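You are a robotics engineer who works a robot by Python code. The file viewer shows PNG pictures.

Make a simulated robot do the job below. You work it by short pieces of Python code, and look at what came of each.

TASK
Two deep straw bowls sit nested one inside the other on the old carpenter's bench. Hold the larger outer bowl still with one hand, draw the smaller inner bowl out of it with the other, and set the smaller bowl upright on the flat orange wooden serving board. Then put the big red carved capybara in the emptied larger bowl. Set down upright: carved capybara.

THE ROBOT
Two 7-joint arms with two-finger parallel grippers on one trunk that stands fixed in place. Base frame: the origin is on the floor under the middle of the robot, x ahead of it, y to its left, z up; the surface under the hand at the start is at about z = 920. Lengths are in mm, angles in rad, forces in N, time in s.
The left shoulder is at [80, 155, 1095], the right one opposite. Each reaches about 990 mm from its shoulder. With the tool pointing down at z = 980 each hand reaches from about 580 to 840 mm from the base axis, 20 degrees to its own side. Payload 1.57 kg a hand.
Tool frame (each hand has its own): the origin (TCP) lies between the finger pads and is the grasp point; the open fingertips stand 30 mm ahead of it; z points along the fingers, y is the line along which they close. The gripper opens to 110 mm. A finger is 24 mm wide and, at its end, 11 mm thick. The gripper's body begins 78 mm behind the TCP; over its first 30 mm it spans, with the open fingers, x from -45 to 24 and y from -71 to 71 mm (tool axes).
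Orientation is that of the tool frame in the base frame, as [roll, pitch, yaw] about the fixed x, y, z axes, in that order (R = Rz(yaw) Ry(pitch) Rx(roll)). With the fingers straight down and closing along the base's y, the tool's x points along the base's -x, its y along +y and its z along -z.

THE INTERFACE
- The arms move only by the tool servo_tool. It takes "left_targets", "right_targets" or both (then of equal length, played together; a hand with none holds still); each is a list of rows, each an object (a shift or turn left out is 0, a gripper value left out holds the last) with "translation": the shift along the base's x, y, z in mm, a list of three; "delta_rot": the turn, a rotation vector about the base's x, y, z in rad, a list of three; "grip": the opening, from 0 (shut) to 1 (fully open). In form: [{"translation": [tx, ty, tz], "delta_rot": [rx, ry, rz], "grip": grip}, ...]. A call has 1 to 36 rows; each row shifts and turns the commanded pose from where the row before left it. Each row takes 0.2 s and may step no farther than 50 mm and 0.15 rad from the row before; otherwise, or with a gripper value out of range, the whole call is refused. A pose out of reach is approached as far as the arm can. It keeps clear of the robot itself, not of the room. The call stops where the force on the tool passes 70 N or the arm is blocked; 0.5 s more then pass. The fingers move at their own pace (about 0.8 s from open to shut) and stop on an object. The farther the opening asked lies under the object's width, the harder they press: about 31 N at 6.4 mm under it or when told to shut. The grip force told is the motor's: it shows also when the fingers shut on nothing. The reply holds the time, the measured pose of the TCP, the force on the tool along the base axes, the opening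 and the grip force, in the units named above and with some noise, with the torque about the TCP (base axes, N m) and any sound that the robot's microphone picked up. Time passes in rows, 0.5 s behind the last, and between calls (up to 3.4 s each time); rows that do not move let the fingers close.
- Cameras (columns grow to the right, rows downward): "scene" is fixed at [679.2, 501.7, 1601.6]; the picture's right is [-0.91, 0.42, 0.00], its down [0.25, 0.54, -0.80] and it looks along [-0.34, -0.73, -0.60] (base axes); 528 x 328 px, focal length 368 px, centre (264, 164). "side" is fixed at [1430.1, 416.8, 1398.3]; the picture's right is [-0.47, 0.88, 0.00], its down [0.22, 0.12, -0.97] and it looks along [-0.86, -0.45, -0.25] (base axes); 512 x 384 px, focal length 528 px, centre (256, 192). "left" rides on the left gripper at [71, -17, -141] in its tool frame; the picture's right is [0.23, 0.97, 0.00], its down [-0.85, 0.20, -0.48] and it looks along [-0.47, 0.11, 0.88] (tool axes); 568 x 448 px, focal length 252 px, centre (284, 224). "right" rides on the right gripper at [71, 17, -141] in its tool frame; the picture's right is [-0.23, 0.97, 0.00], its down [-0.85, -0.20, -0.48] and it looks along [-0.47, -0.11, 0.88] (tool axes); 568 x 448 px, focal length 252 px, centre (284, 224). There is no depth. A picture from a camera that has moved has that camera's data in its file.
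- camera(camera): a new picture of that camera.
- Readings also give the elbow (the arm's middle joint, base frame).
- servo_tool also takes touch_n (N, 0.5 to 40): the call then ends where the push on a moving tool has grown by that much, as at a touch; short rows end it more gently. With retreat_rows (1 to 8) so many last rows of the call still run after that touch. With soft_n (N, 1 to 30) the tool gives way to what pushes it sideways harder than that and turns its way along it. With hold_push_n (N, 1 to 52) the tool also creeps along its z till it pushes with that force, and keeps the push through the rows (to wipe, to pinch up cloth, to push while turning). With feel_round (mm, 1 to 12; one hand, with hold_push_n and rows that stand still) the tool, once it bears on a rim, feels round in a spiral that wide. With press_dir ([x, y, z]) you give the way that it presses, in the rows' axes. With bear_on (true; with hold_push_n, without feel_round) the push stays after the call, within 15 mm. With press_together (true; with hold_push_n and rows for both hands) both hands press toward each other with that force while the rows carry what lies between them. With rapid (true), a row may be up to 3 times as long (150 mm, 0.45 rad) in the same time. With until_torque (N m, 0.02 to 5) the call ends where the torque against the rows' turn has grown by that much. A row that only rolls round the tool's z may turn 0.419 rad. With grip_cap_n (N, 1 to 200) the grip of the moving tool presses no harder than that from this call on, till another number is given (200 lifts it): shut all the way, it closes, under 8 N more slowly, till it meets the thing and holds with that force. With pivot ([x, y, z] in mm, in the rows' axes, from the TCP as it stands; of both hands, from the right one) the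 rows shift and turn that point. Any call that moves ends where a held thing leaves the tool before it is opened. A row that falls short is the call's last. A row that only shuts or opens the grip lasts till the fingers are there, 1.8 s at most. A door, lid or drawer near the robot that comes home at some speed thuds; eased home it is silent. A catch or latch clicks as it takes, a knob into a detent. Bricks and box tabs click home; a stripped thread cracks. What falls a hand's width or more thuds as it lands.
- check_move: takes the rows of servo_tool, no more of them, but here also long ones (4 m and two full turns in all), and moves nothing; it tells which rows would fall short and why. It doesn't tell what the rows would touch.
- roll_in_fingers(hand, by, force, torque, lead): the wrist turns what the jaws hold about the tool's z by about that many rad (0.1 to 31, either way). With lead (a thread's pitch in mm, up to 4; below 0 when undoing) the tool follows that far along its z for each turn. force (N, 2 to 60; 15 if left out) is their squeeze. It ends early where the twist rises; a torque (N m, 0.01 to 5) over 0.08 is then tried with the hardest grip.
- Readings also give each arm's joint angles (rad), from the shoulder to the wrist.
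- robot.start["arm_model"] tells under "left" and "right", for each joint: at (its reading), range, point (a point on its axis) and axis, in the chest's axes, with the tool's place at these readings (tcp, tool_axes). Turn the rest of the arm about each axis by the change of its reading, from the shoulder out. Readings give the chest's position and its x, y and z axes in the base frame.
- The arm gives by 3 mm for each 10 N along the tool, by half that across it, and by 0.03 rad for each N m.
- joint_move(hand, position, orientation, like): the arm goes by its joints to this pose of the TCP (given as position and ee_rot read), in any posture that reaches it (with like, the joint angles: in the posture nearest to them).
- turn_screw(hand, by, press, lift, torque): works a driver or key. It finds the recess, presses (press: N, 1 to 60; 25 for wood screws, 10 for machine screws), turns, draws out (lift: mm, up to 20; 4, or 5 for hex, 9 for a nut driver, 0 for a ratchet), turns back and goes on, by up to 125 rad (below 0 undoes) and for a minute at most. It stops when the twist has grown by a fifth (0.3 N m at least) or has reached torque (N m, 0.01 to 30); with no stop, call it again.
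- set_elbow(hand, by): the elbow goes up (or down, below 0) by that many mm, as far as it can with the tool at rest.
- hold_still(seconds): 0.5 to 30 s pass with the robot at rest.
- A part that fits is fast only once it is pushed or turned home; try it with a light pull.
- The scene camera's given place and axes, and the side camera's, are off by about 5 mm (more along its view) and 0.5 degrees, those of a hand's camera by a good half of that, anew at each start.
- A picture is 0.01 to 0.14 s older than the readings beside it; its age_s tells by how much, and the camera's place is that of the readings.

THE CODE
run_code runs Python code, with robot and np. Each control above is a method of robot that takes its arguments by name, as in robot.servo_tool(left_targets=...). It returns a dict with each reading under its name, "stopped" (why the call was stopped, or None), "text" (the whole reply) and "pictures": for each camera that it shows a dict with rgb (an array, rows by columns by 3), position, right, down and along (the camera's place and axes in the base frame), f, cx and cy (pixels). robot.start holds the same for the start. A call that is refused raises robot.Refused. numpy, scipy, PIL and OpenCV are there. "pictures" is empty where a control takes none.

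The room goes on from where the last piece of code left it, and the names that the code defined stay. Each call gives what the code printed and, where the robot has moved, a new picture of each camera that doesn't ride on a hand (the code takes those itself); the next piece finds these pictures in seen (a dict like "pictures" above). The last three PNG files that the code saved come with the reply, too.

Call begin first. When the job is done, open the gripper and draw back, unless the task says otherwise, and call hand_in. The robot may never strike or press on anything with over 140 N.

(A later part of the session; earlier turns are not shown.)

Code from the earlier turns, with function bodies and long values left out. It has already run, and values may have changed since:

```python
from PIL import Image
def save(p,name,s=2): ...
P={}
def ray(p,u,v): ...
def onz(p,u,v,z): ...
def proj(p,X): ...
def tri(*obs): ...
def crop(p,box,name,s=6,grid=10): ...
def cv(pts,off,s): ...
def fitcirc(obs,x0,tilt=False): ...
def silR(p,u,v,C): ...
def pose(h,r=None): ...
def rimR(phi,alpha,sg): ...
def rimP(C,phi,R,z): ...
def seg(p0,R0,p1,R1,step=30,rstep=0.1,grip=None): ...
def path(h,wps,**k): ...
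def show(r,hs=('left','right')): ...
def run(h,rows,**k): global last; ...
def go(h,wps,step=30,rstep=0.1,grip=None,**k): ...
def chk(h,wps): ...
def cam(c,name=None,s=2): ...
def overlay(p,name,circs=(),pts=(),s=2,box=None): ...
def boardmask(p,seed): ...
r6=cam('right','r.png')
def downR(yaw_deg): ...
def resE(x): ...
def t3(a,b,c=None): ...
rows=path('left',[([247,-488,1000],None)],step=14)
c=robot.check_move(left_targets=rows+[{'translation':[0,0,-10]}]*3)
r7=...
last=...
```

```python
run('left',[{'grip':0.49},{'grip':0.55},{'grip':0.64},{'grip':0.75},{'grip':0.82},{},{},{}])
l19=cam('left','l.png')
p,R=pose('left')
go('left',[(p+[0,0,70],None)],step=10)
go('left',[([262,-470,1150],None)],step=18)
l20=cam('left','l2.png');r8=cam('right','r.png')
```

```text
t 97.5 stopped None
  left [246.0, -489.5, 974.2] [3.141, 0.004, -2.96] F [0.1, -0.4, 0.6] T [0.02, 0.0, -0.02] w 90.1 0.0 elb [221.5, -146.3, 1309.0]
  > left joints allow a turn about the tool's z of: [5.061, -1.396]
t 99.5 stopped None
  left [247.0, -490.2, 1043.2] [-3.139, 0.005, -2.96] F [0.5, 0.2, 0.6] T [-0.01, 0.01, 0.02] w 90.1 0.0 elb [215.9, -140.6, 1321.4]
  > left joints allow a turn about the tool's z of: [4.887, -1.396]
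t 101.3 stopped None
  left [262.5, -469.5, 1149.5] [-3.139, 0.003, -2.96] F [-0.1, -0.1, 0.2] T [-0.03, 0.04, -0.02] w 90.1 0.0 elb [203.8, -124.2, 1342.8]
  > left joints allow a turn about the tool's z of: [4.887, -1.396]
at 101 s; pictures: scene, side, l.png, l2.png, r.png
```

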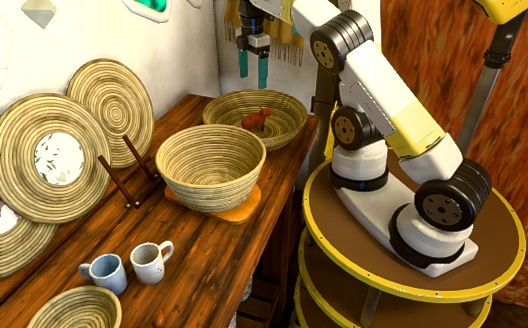

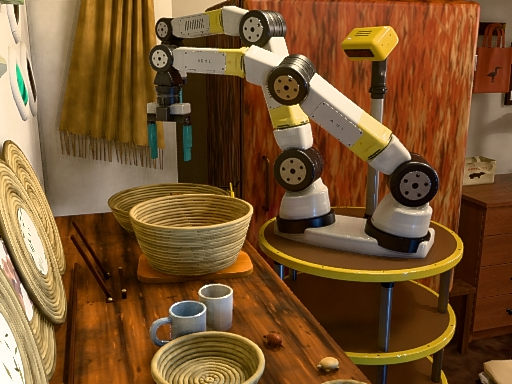

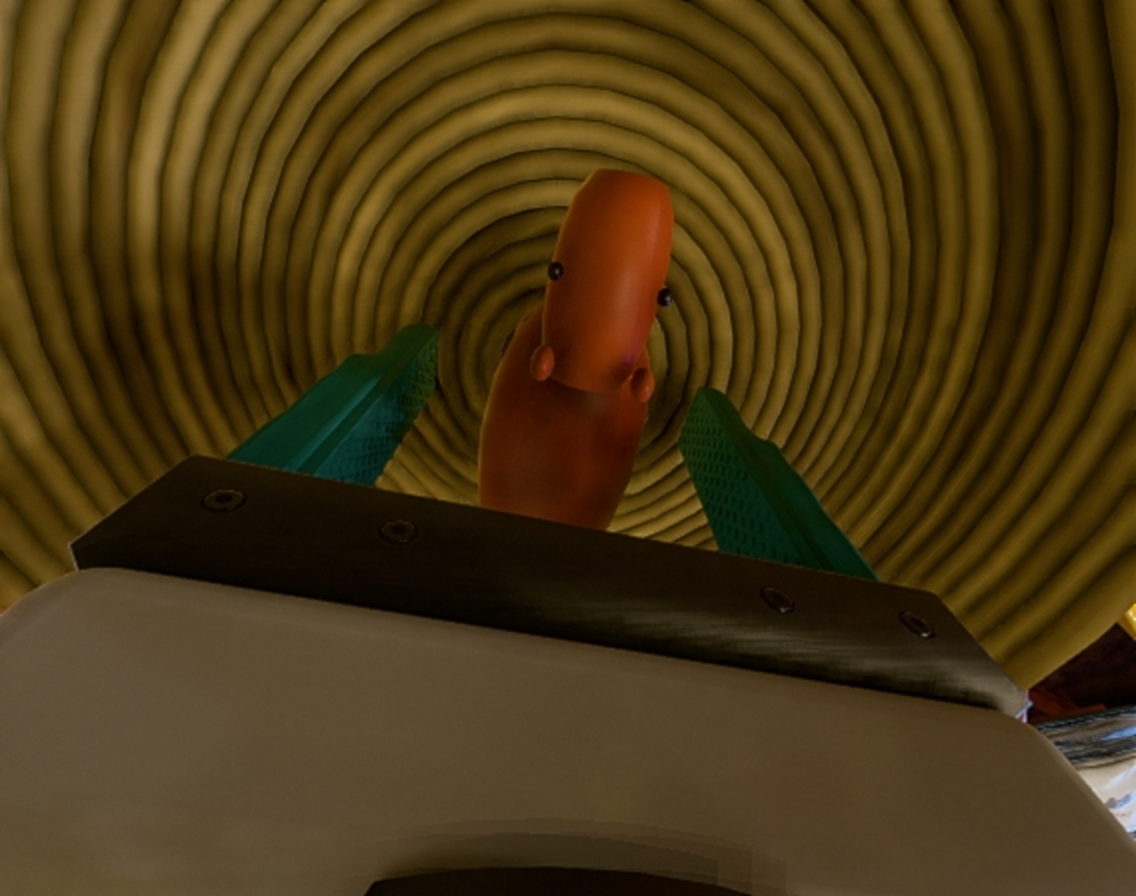

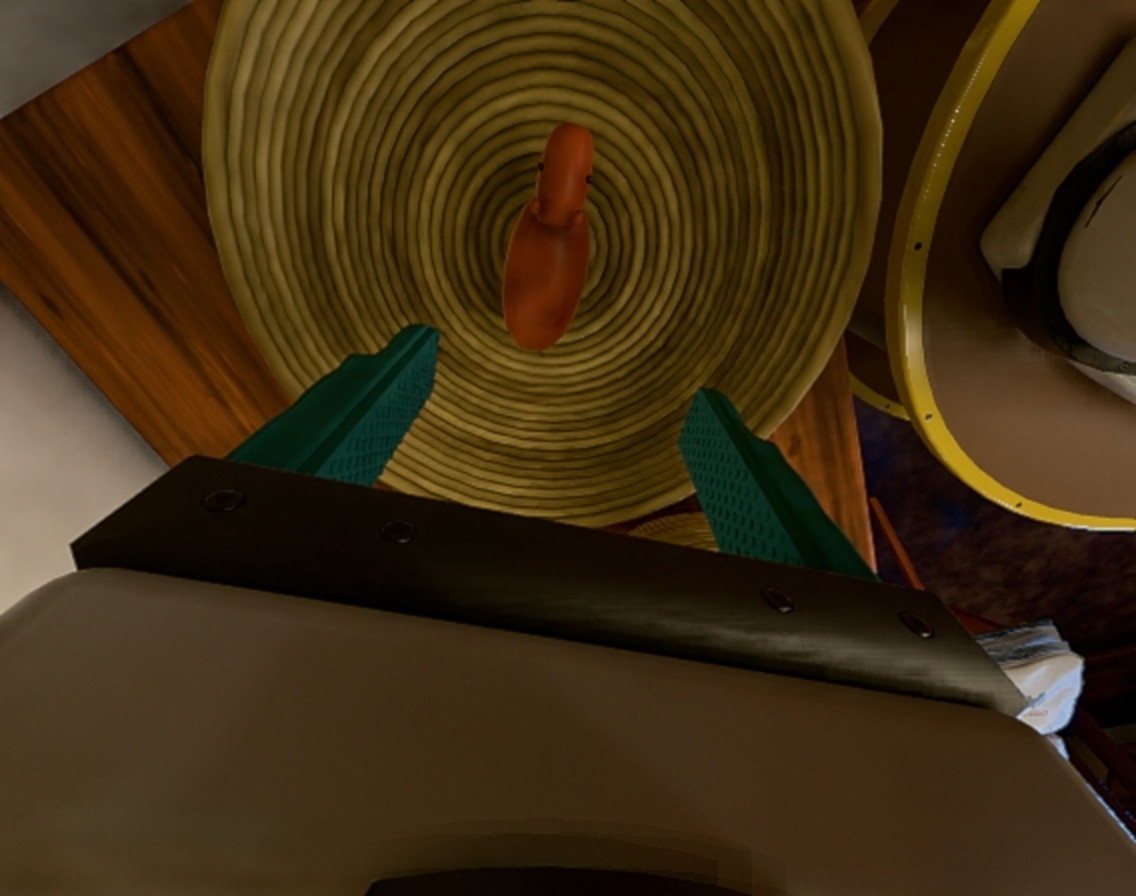

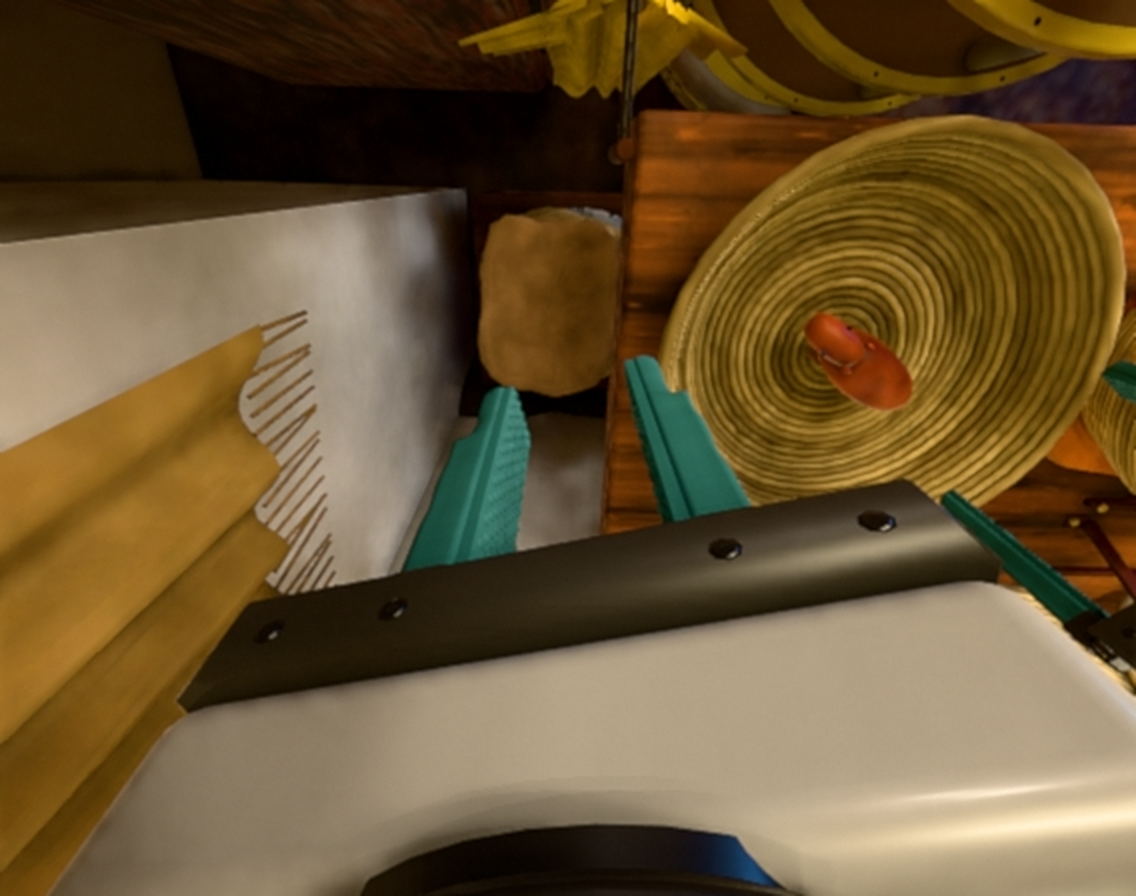

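```python
go('left',[([330,-400,1220],None),([505,-89,1230],downR(0))],step=25,grip=1.0)
run('right',[{'grip':1.0},{},{}])
last=robot.hold_still(seconds=2);show(last)
sc=cam('scene');sd=cam('side');l21=cam('left','l.png')
a=np.concatenate([P['scene']['rgb'][50:328,0:330],sc['rgb'][50:328,0:330]],1)
Image.fromarray(a).resize((a.shape[1]*2,a.shape[0]*2),Image.BICUBIC).save('a.png')
crop(sc,(150,75,320,235),'b.png',6,grid=0)
```

```text
t 105.8 stopped None
  left [503.5, -89.9, 1232.1] [3.14, -0.004, -3.139] F [0.4, -0.2, -0.3] T [-0.03, 0.05, 0.02] w 110.1 0.2 elb [242.3, 144.4, 1455.5]
  > left joints allow a turn about the tool's z of: [4.363, -2.443]
t 107.3 stopped None
  right [31.0, -621.1, 1236.6] [-3.14, -0.011, 2.615] F [-0.5, 0.1, -0.2] T [0.01, 0.0, -0.01] w 109.6 0.0 elb [78.2, -272.8, 1470.1]
  > right joints allow a turn about the tool's z of: [4.189, -1.745]
t 109.3 stopped None
  left [503.4, -90.2, 1231.9] [3.138, -0.002, -3.139] F [0.4, 0.3, -0.7] T [0.03, -0.03, -0.01] w 110.1 0.1 elb [242.3, 144.4, 1455.5]
  right [31.0, -621.1, 1236.6] [-3.14, -0.011, 2.615] F [-0.3, 0.0, 0.0] T [-0.02, -0.02, 0.02] w 109.6 0.1 elb [78.2, -272.8, 1470.1]
at 109 s; pictures: scene, side, l.png, a.png, b.png
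```

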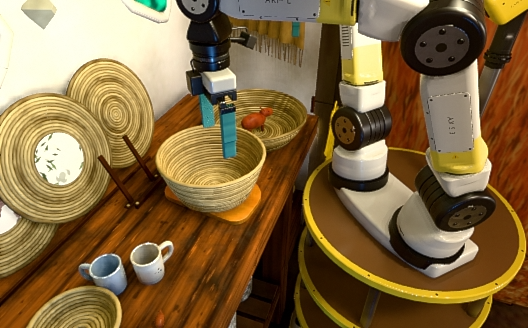

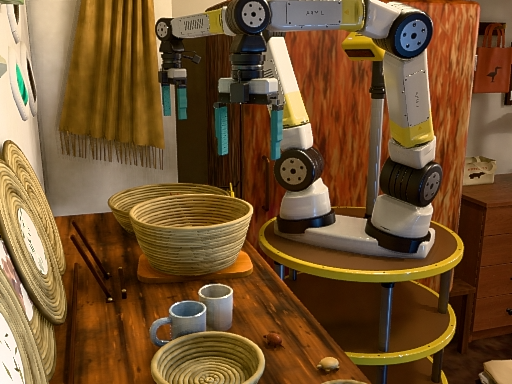

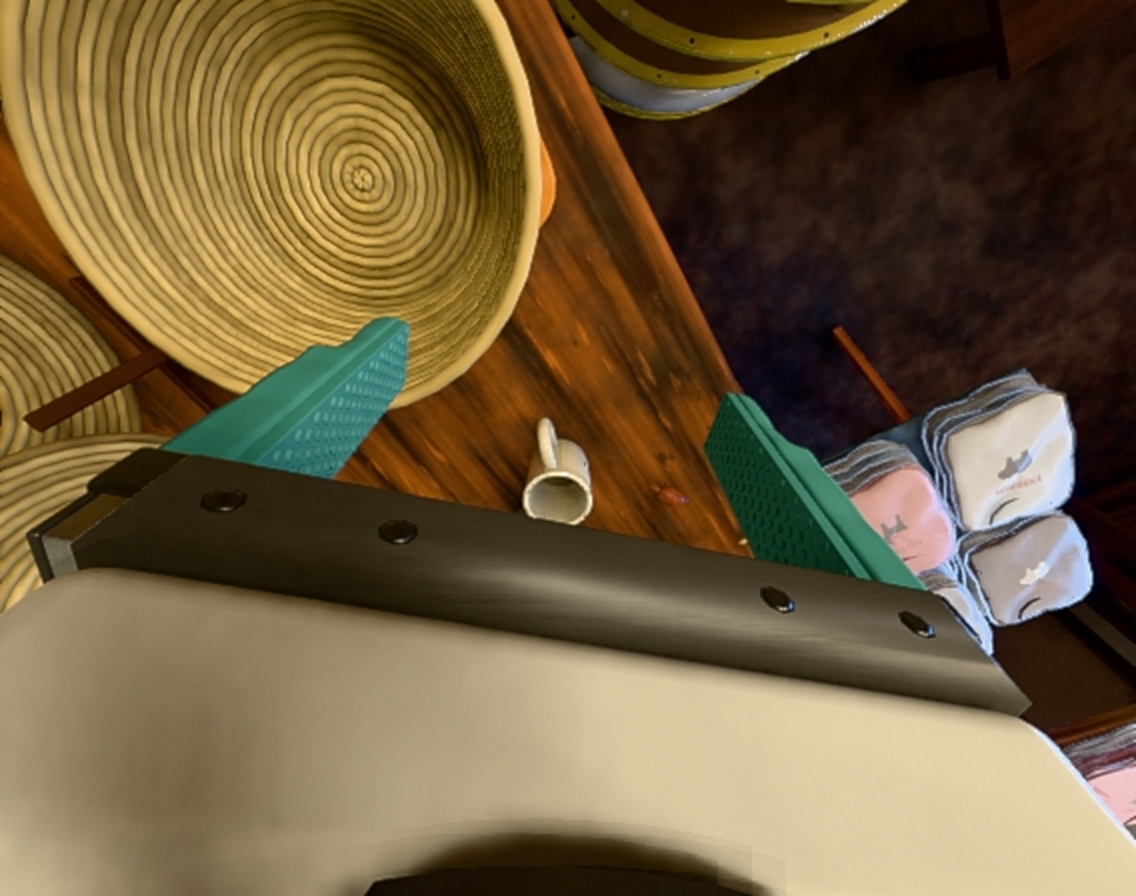

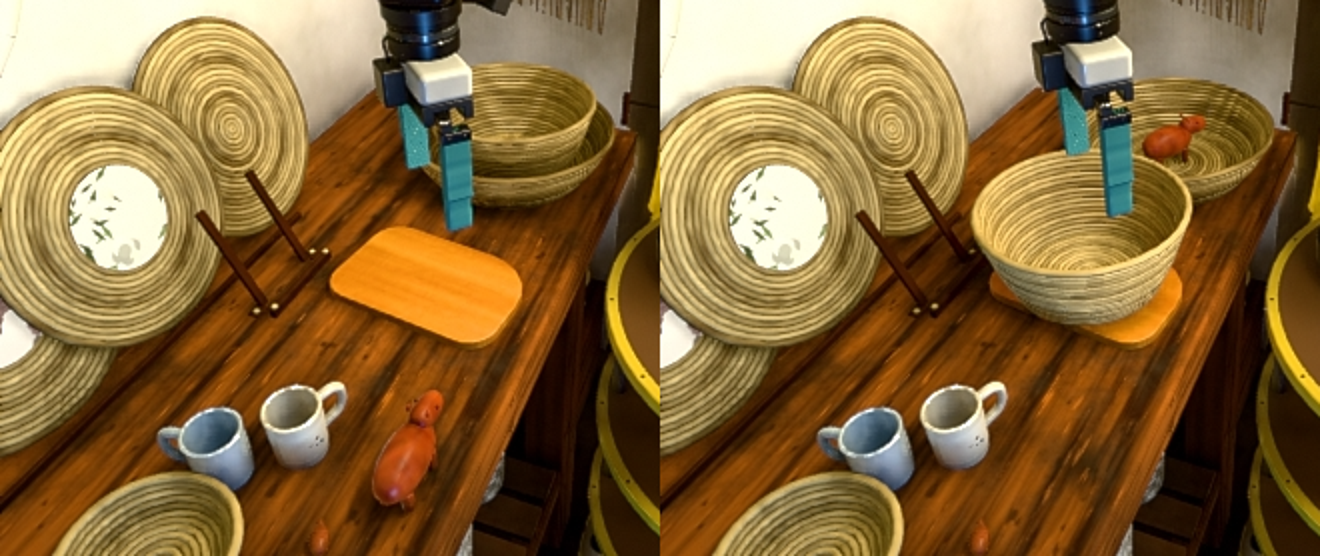

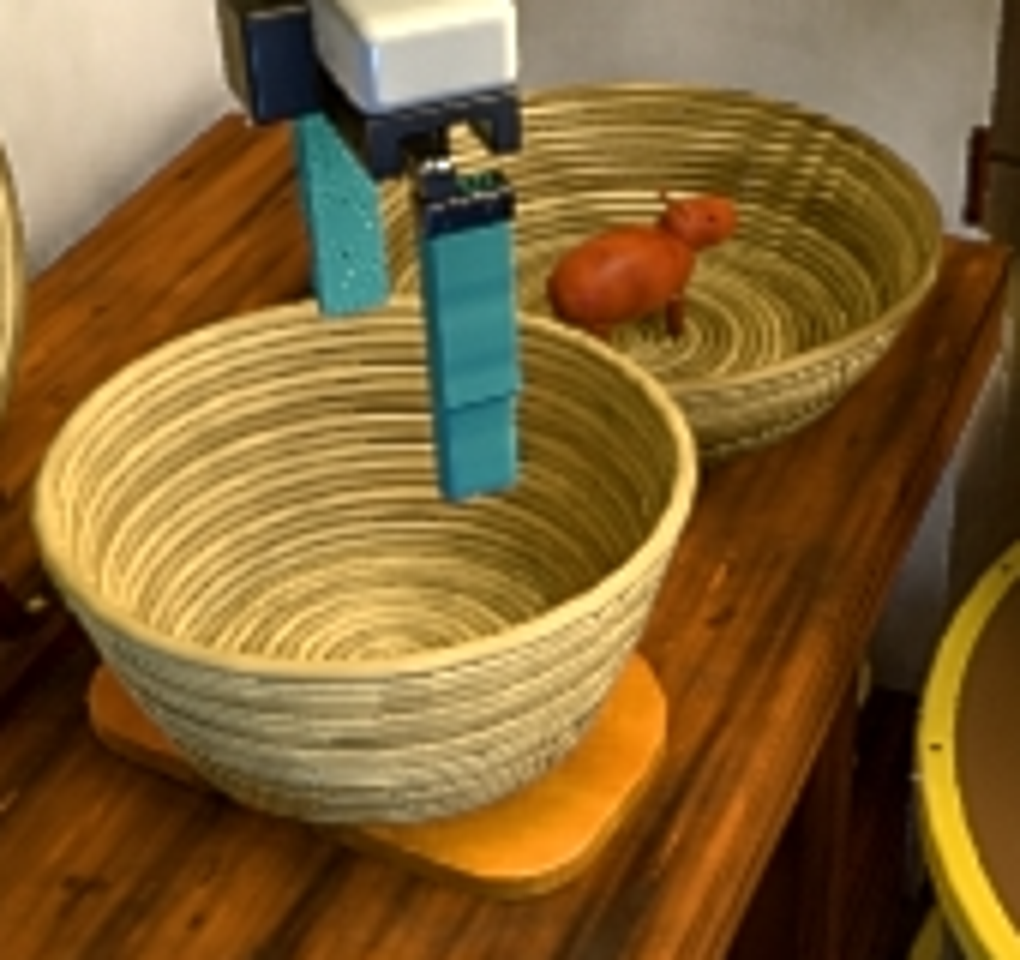

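Request:
hand_in()

```text
Handed in.
```

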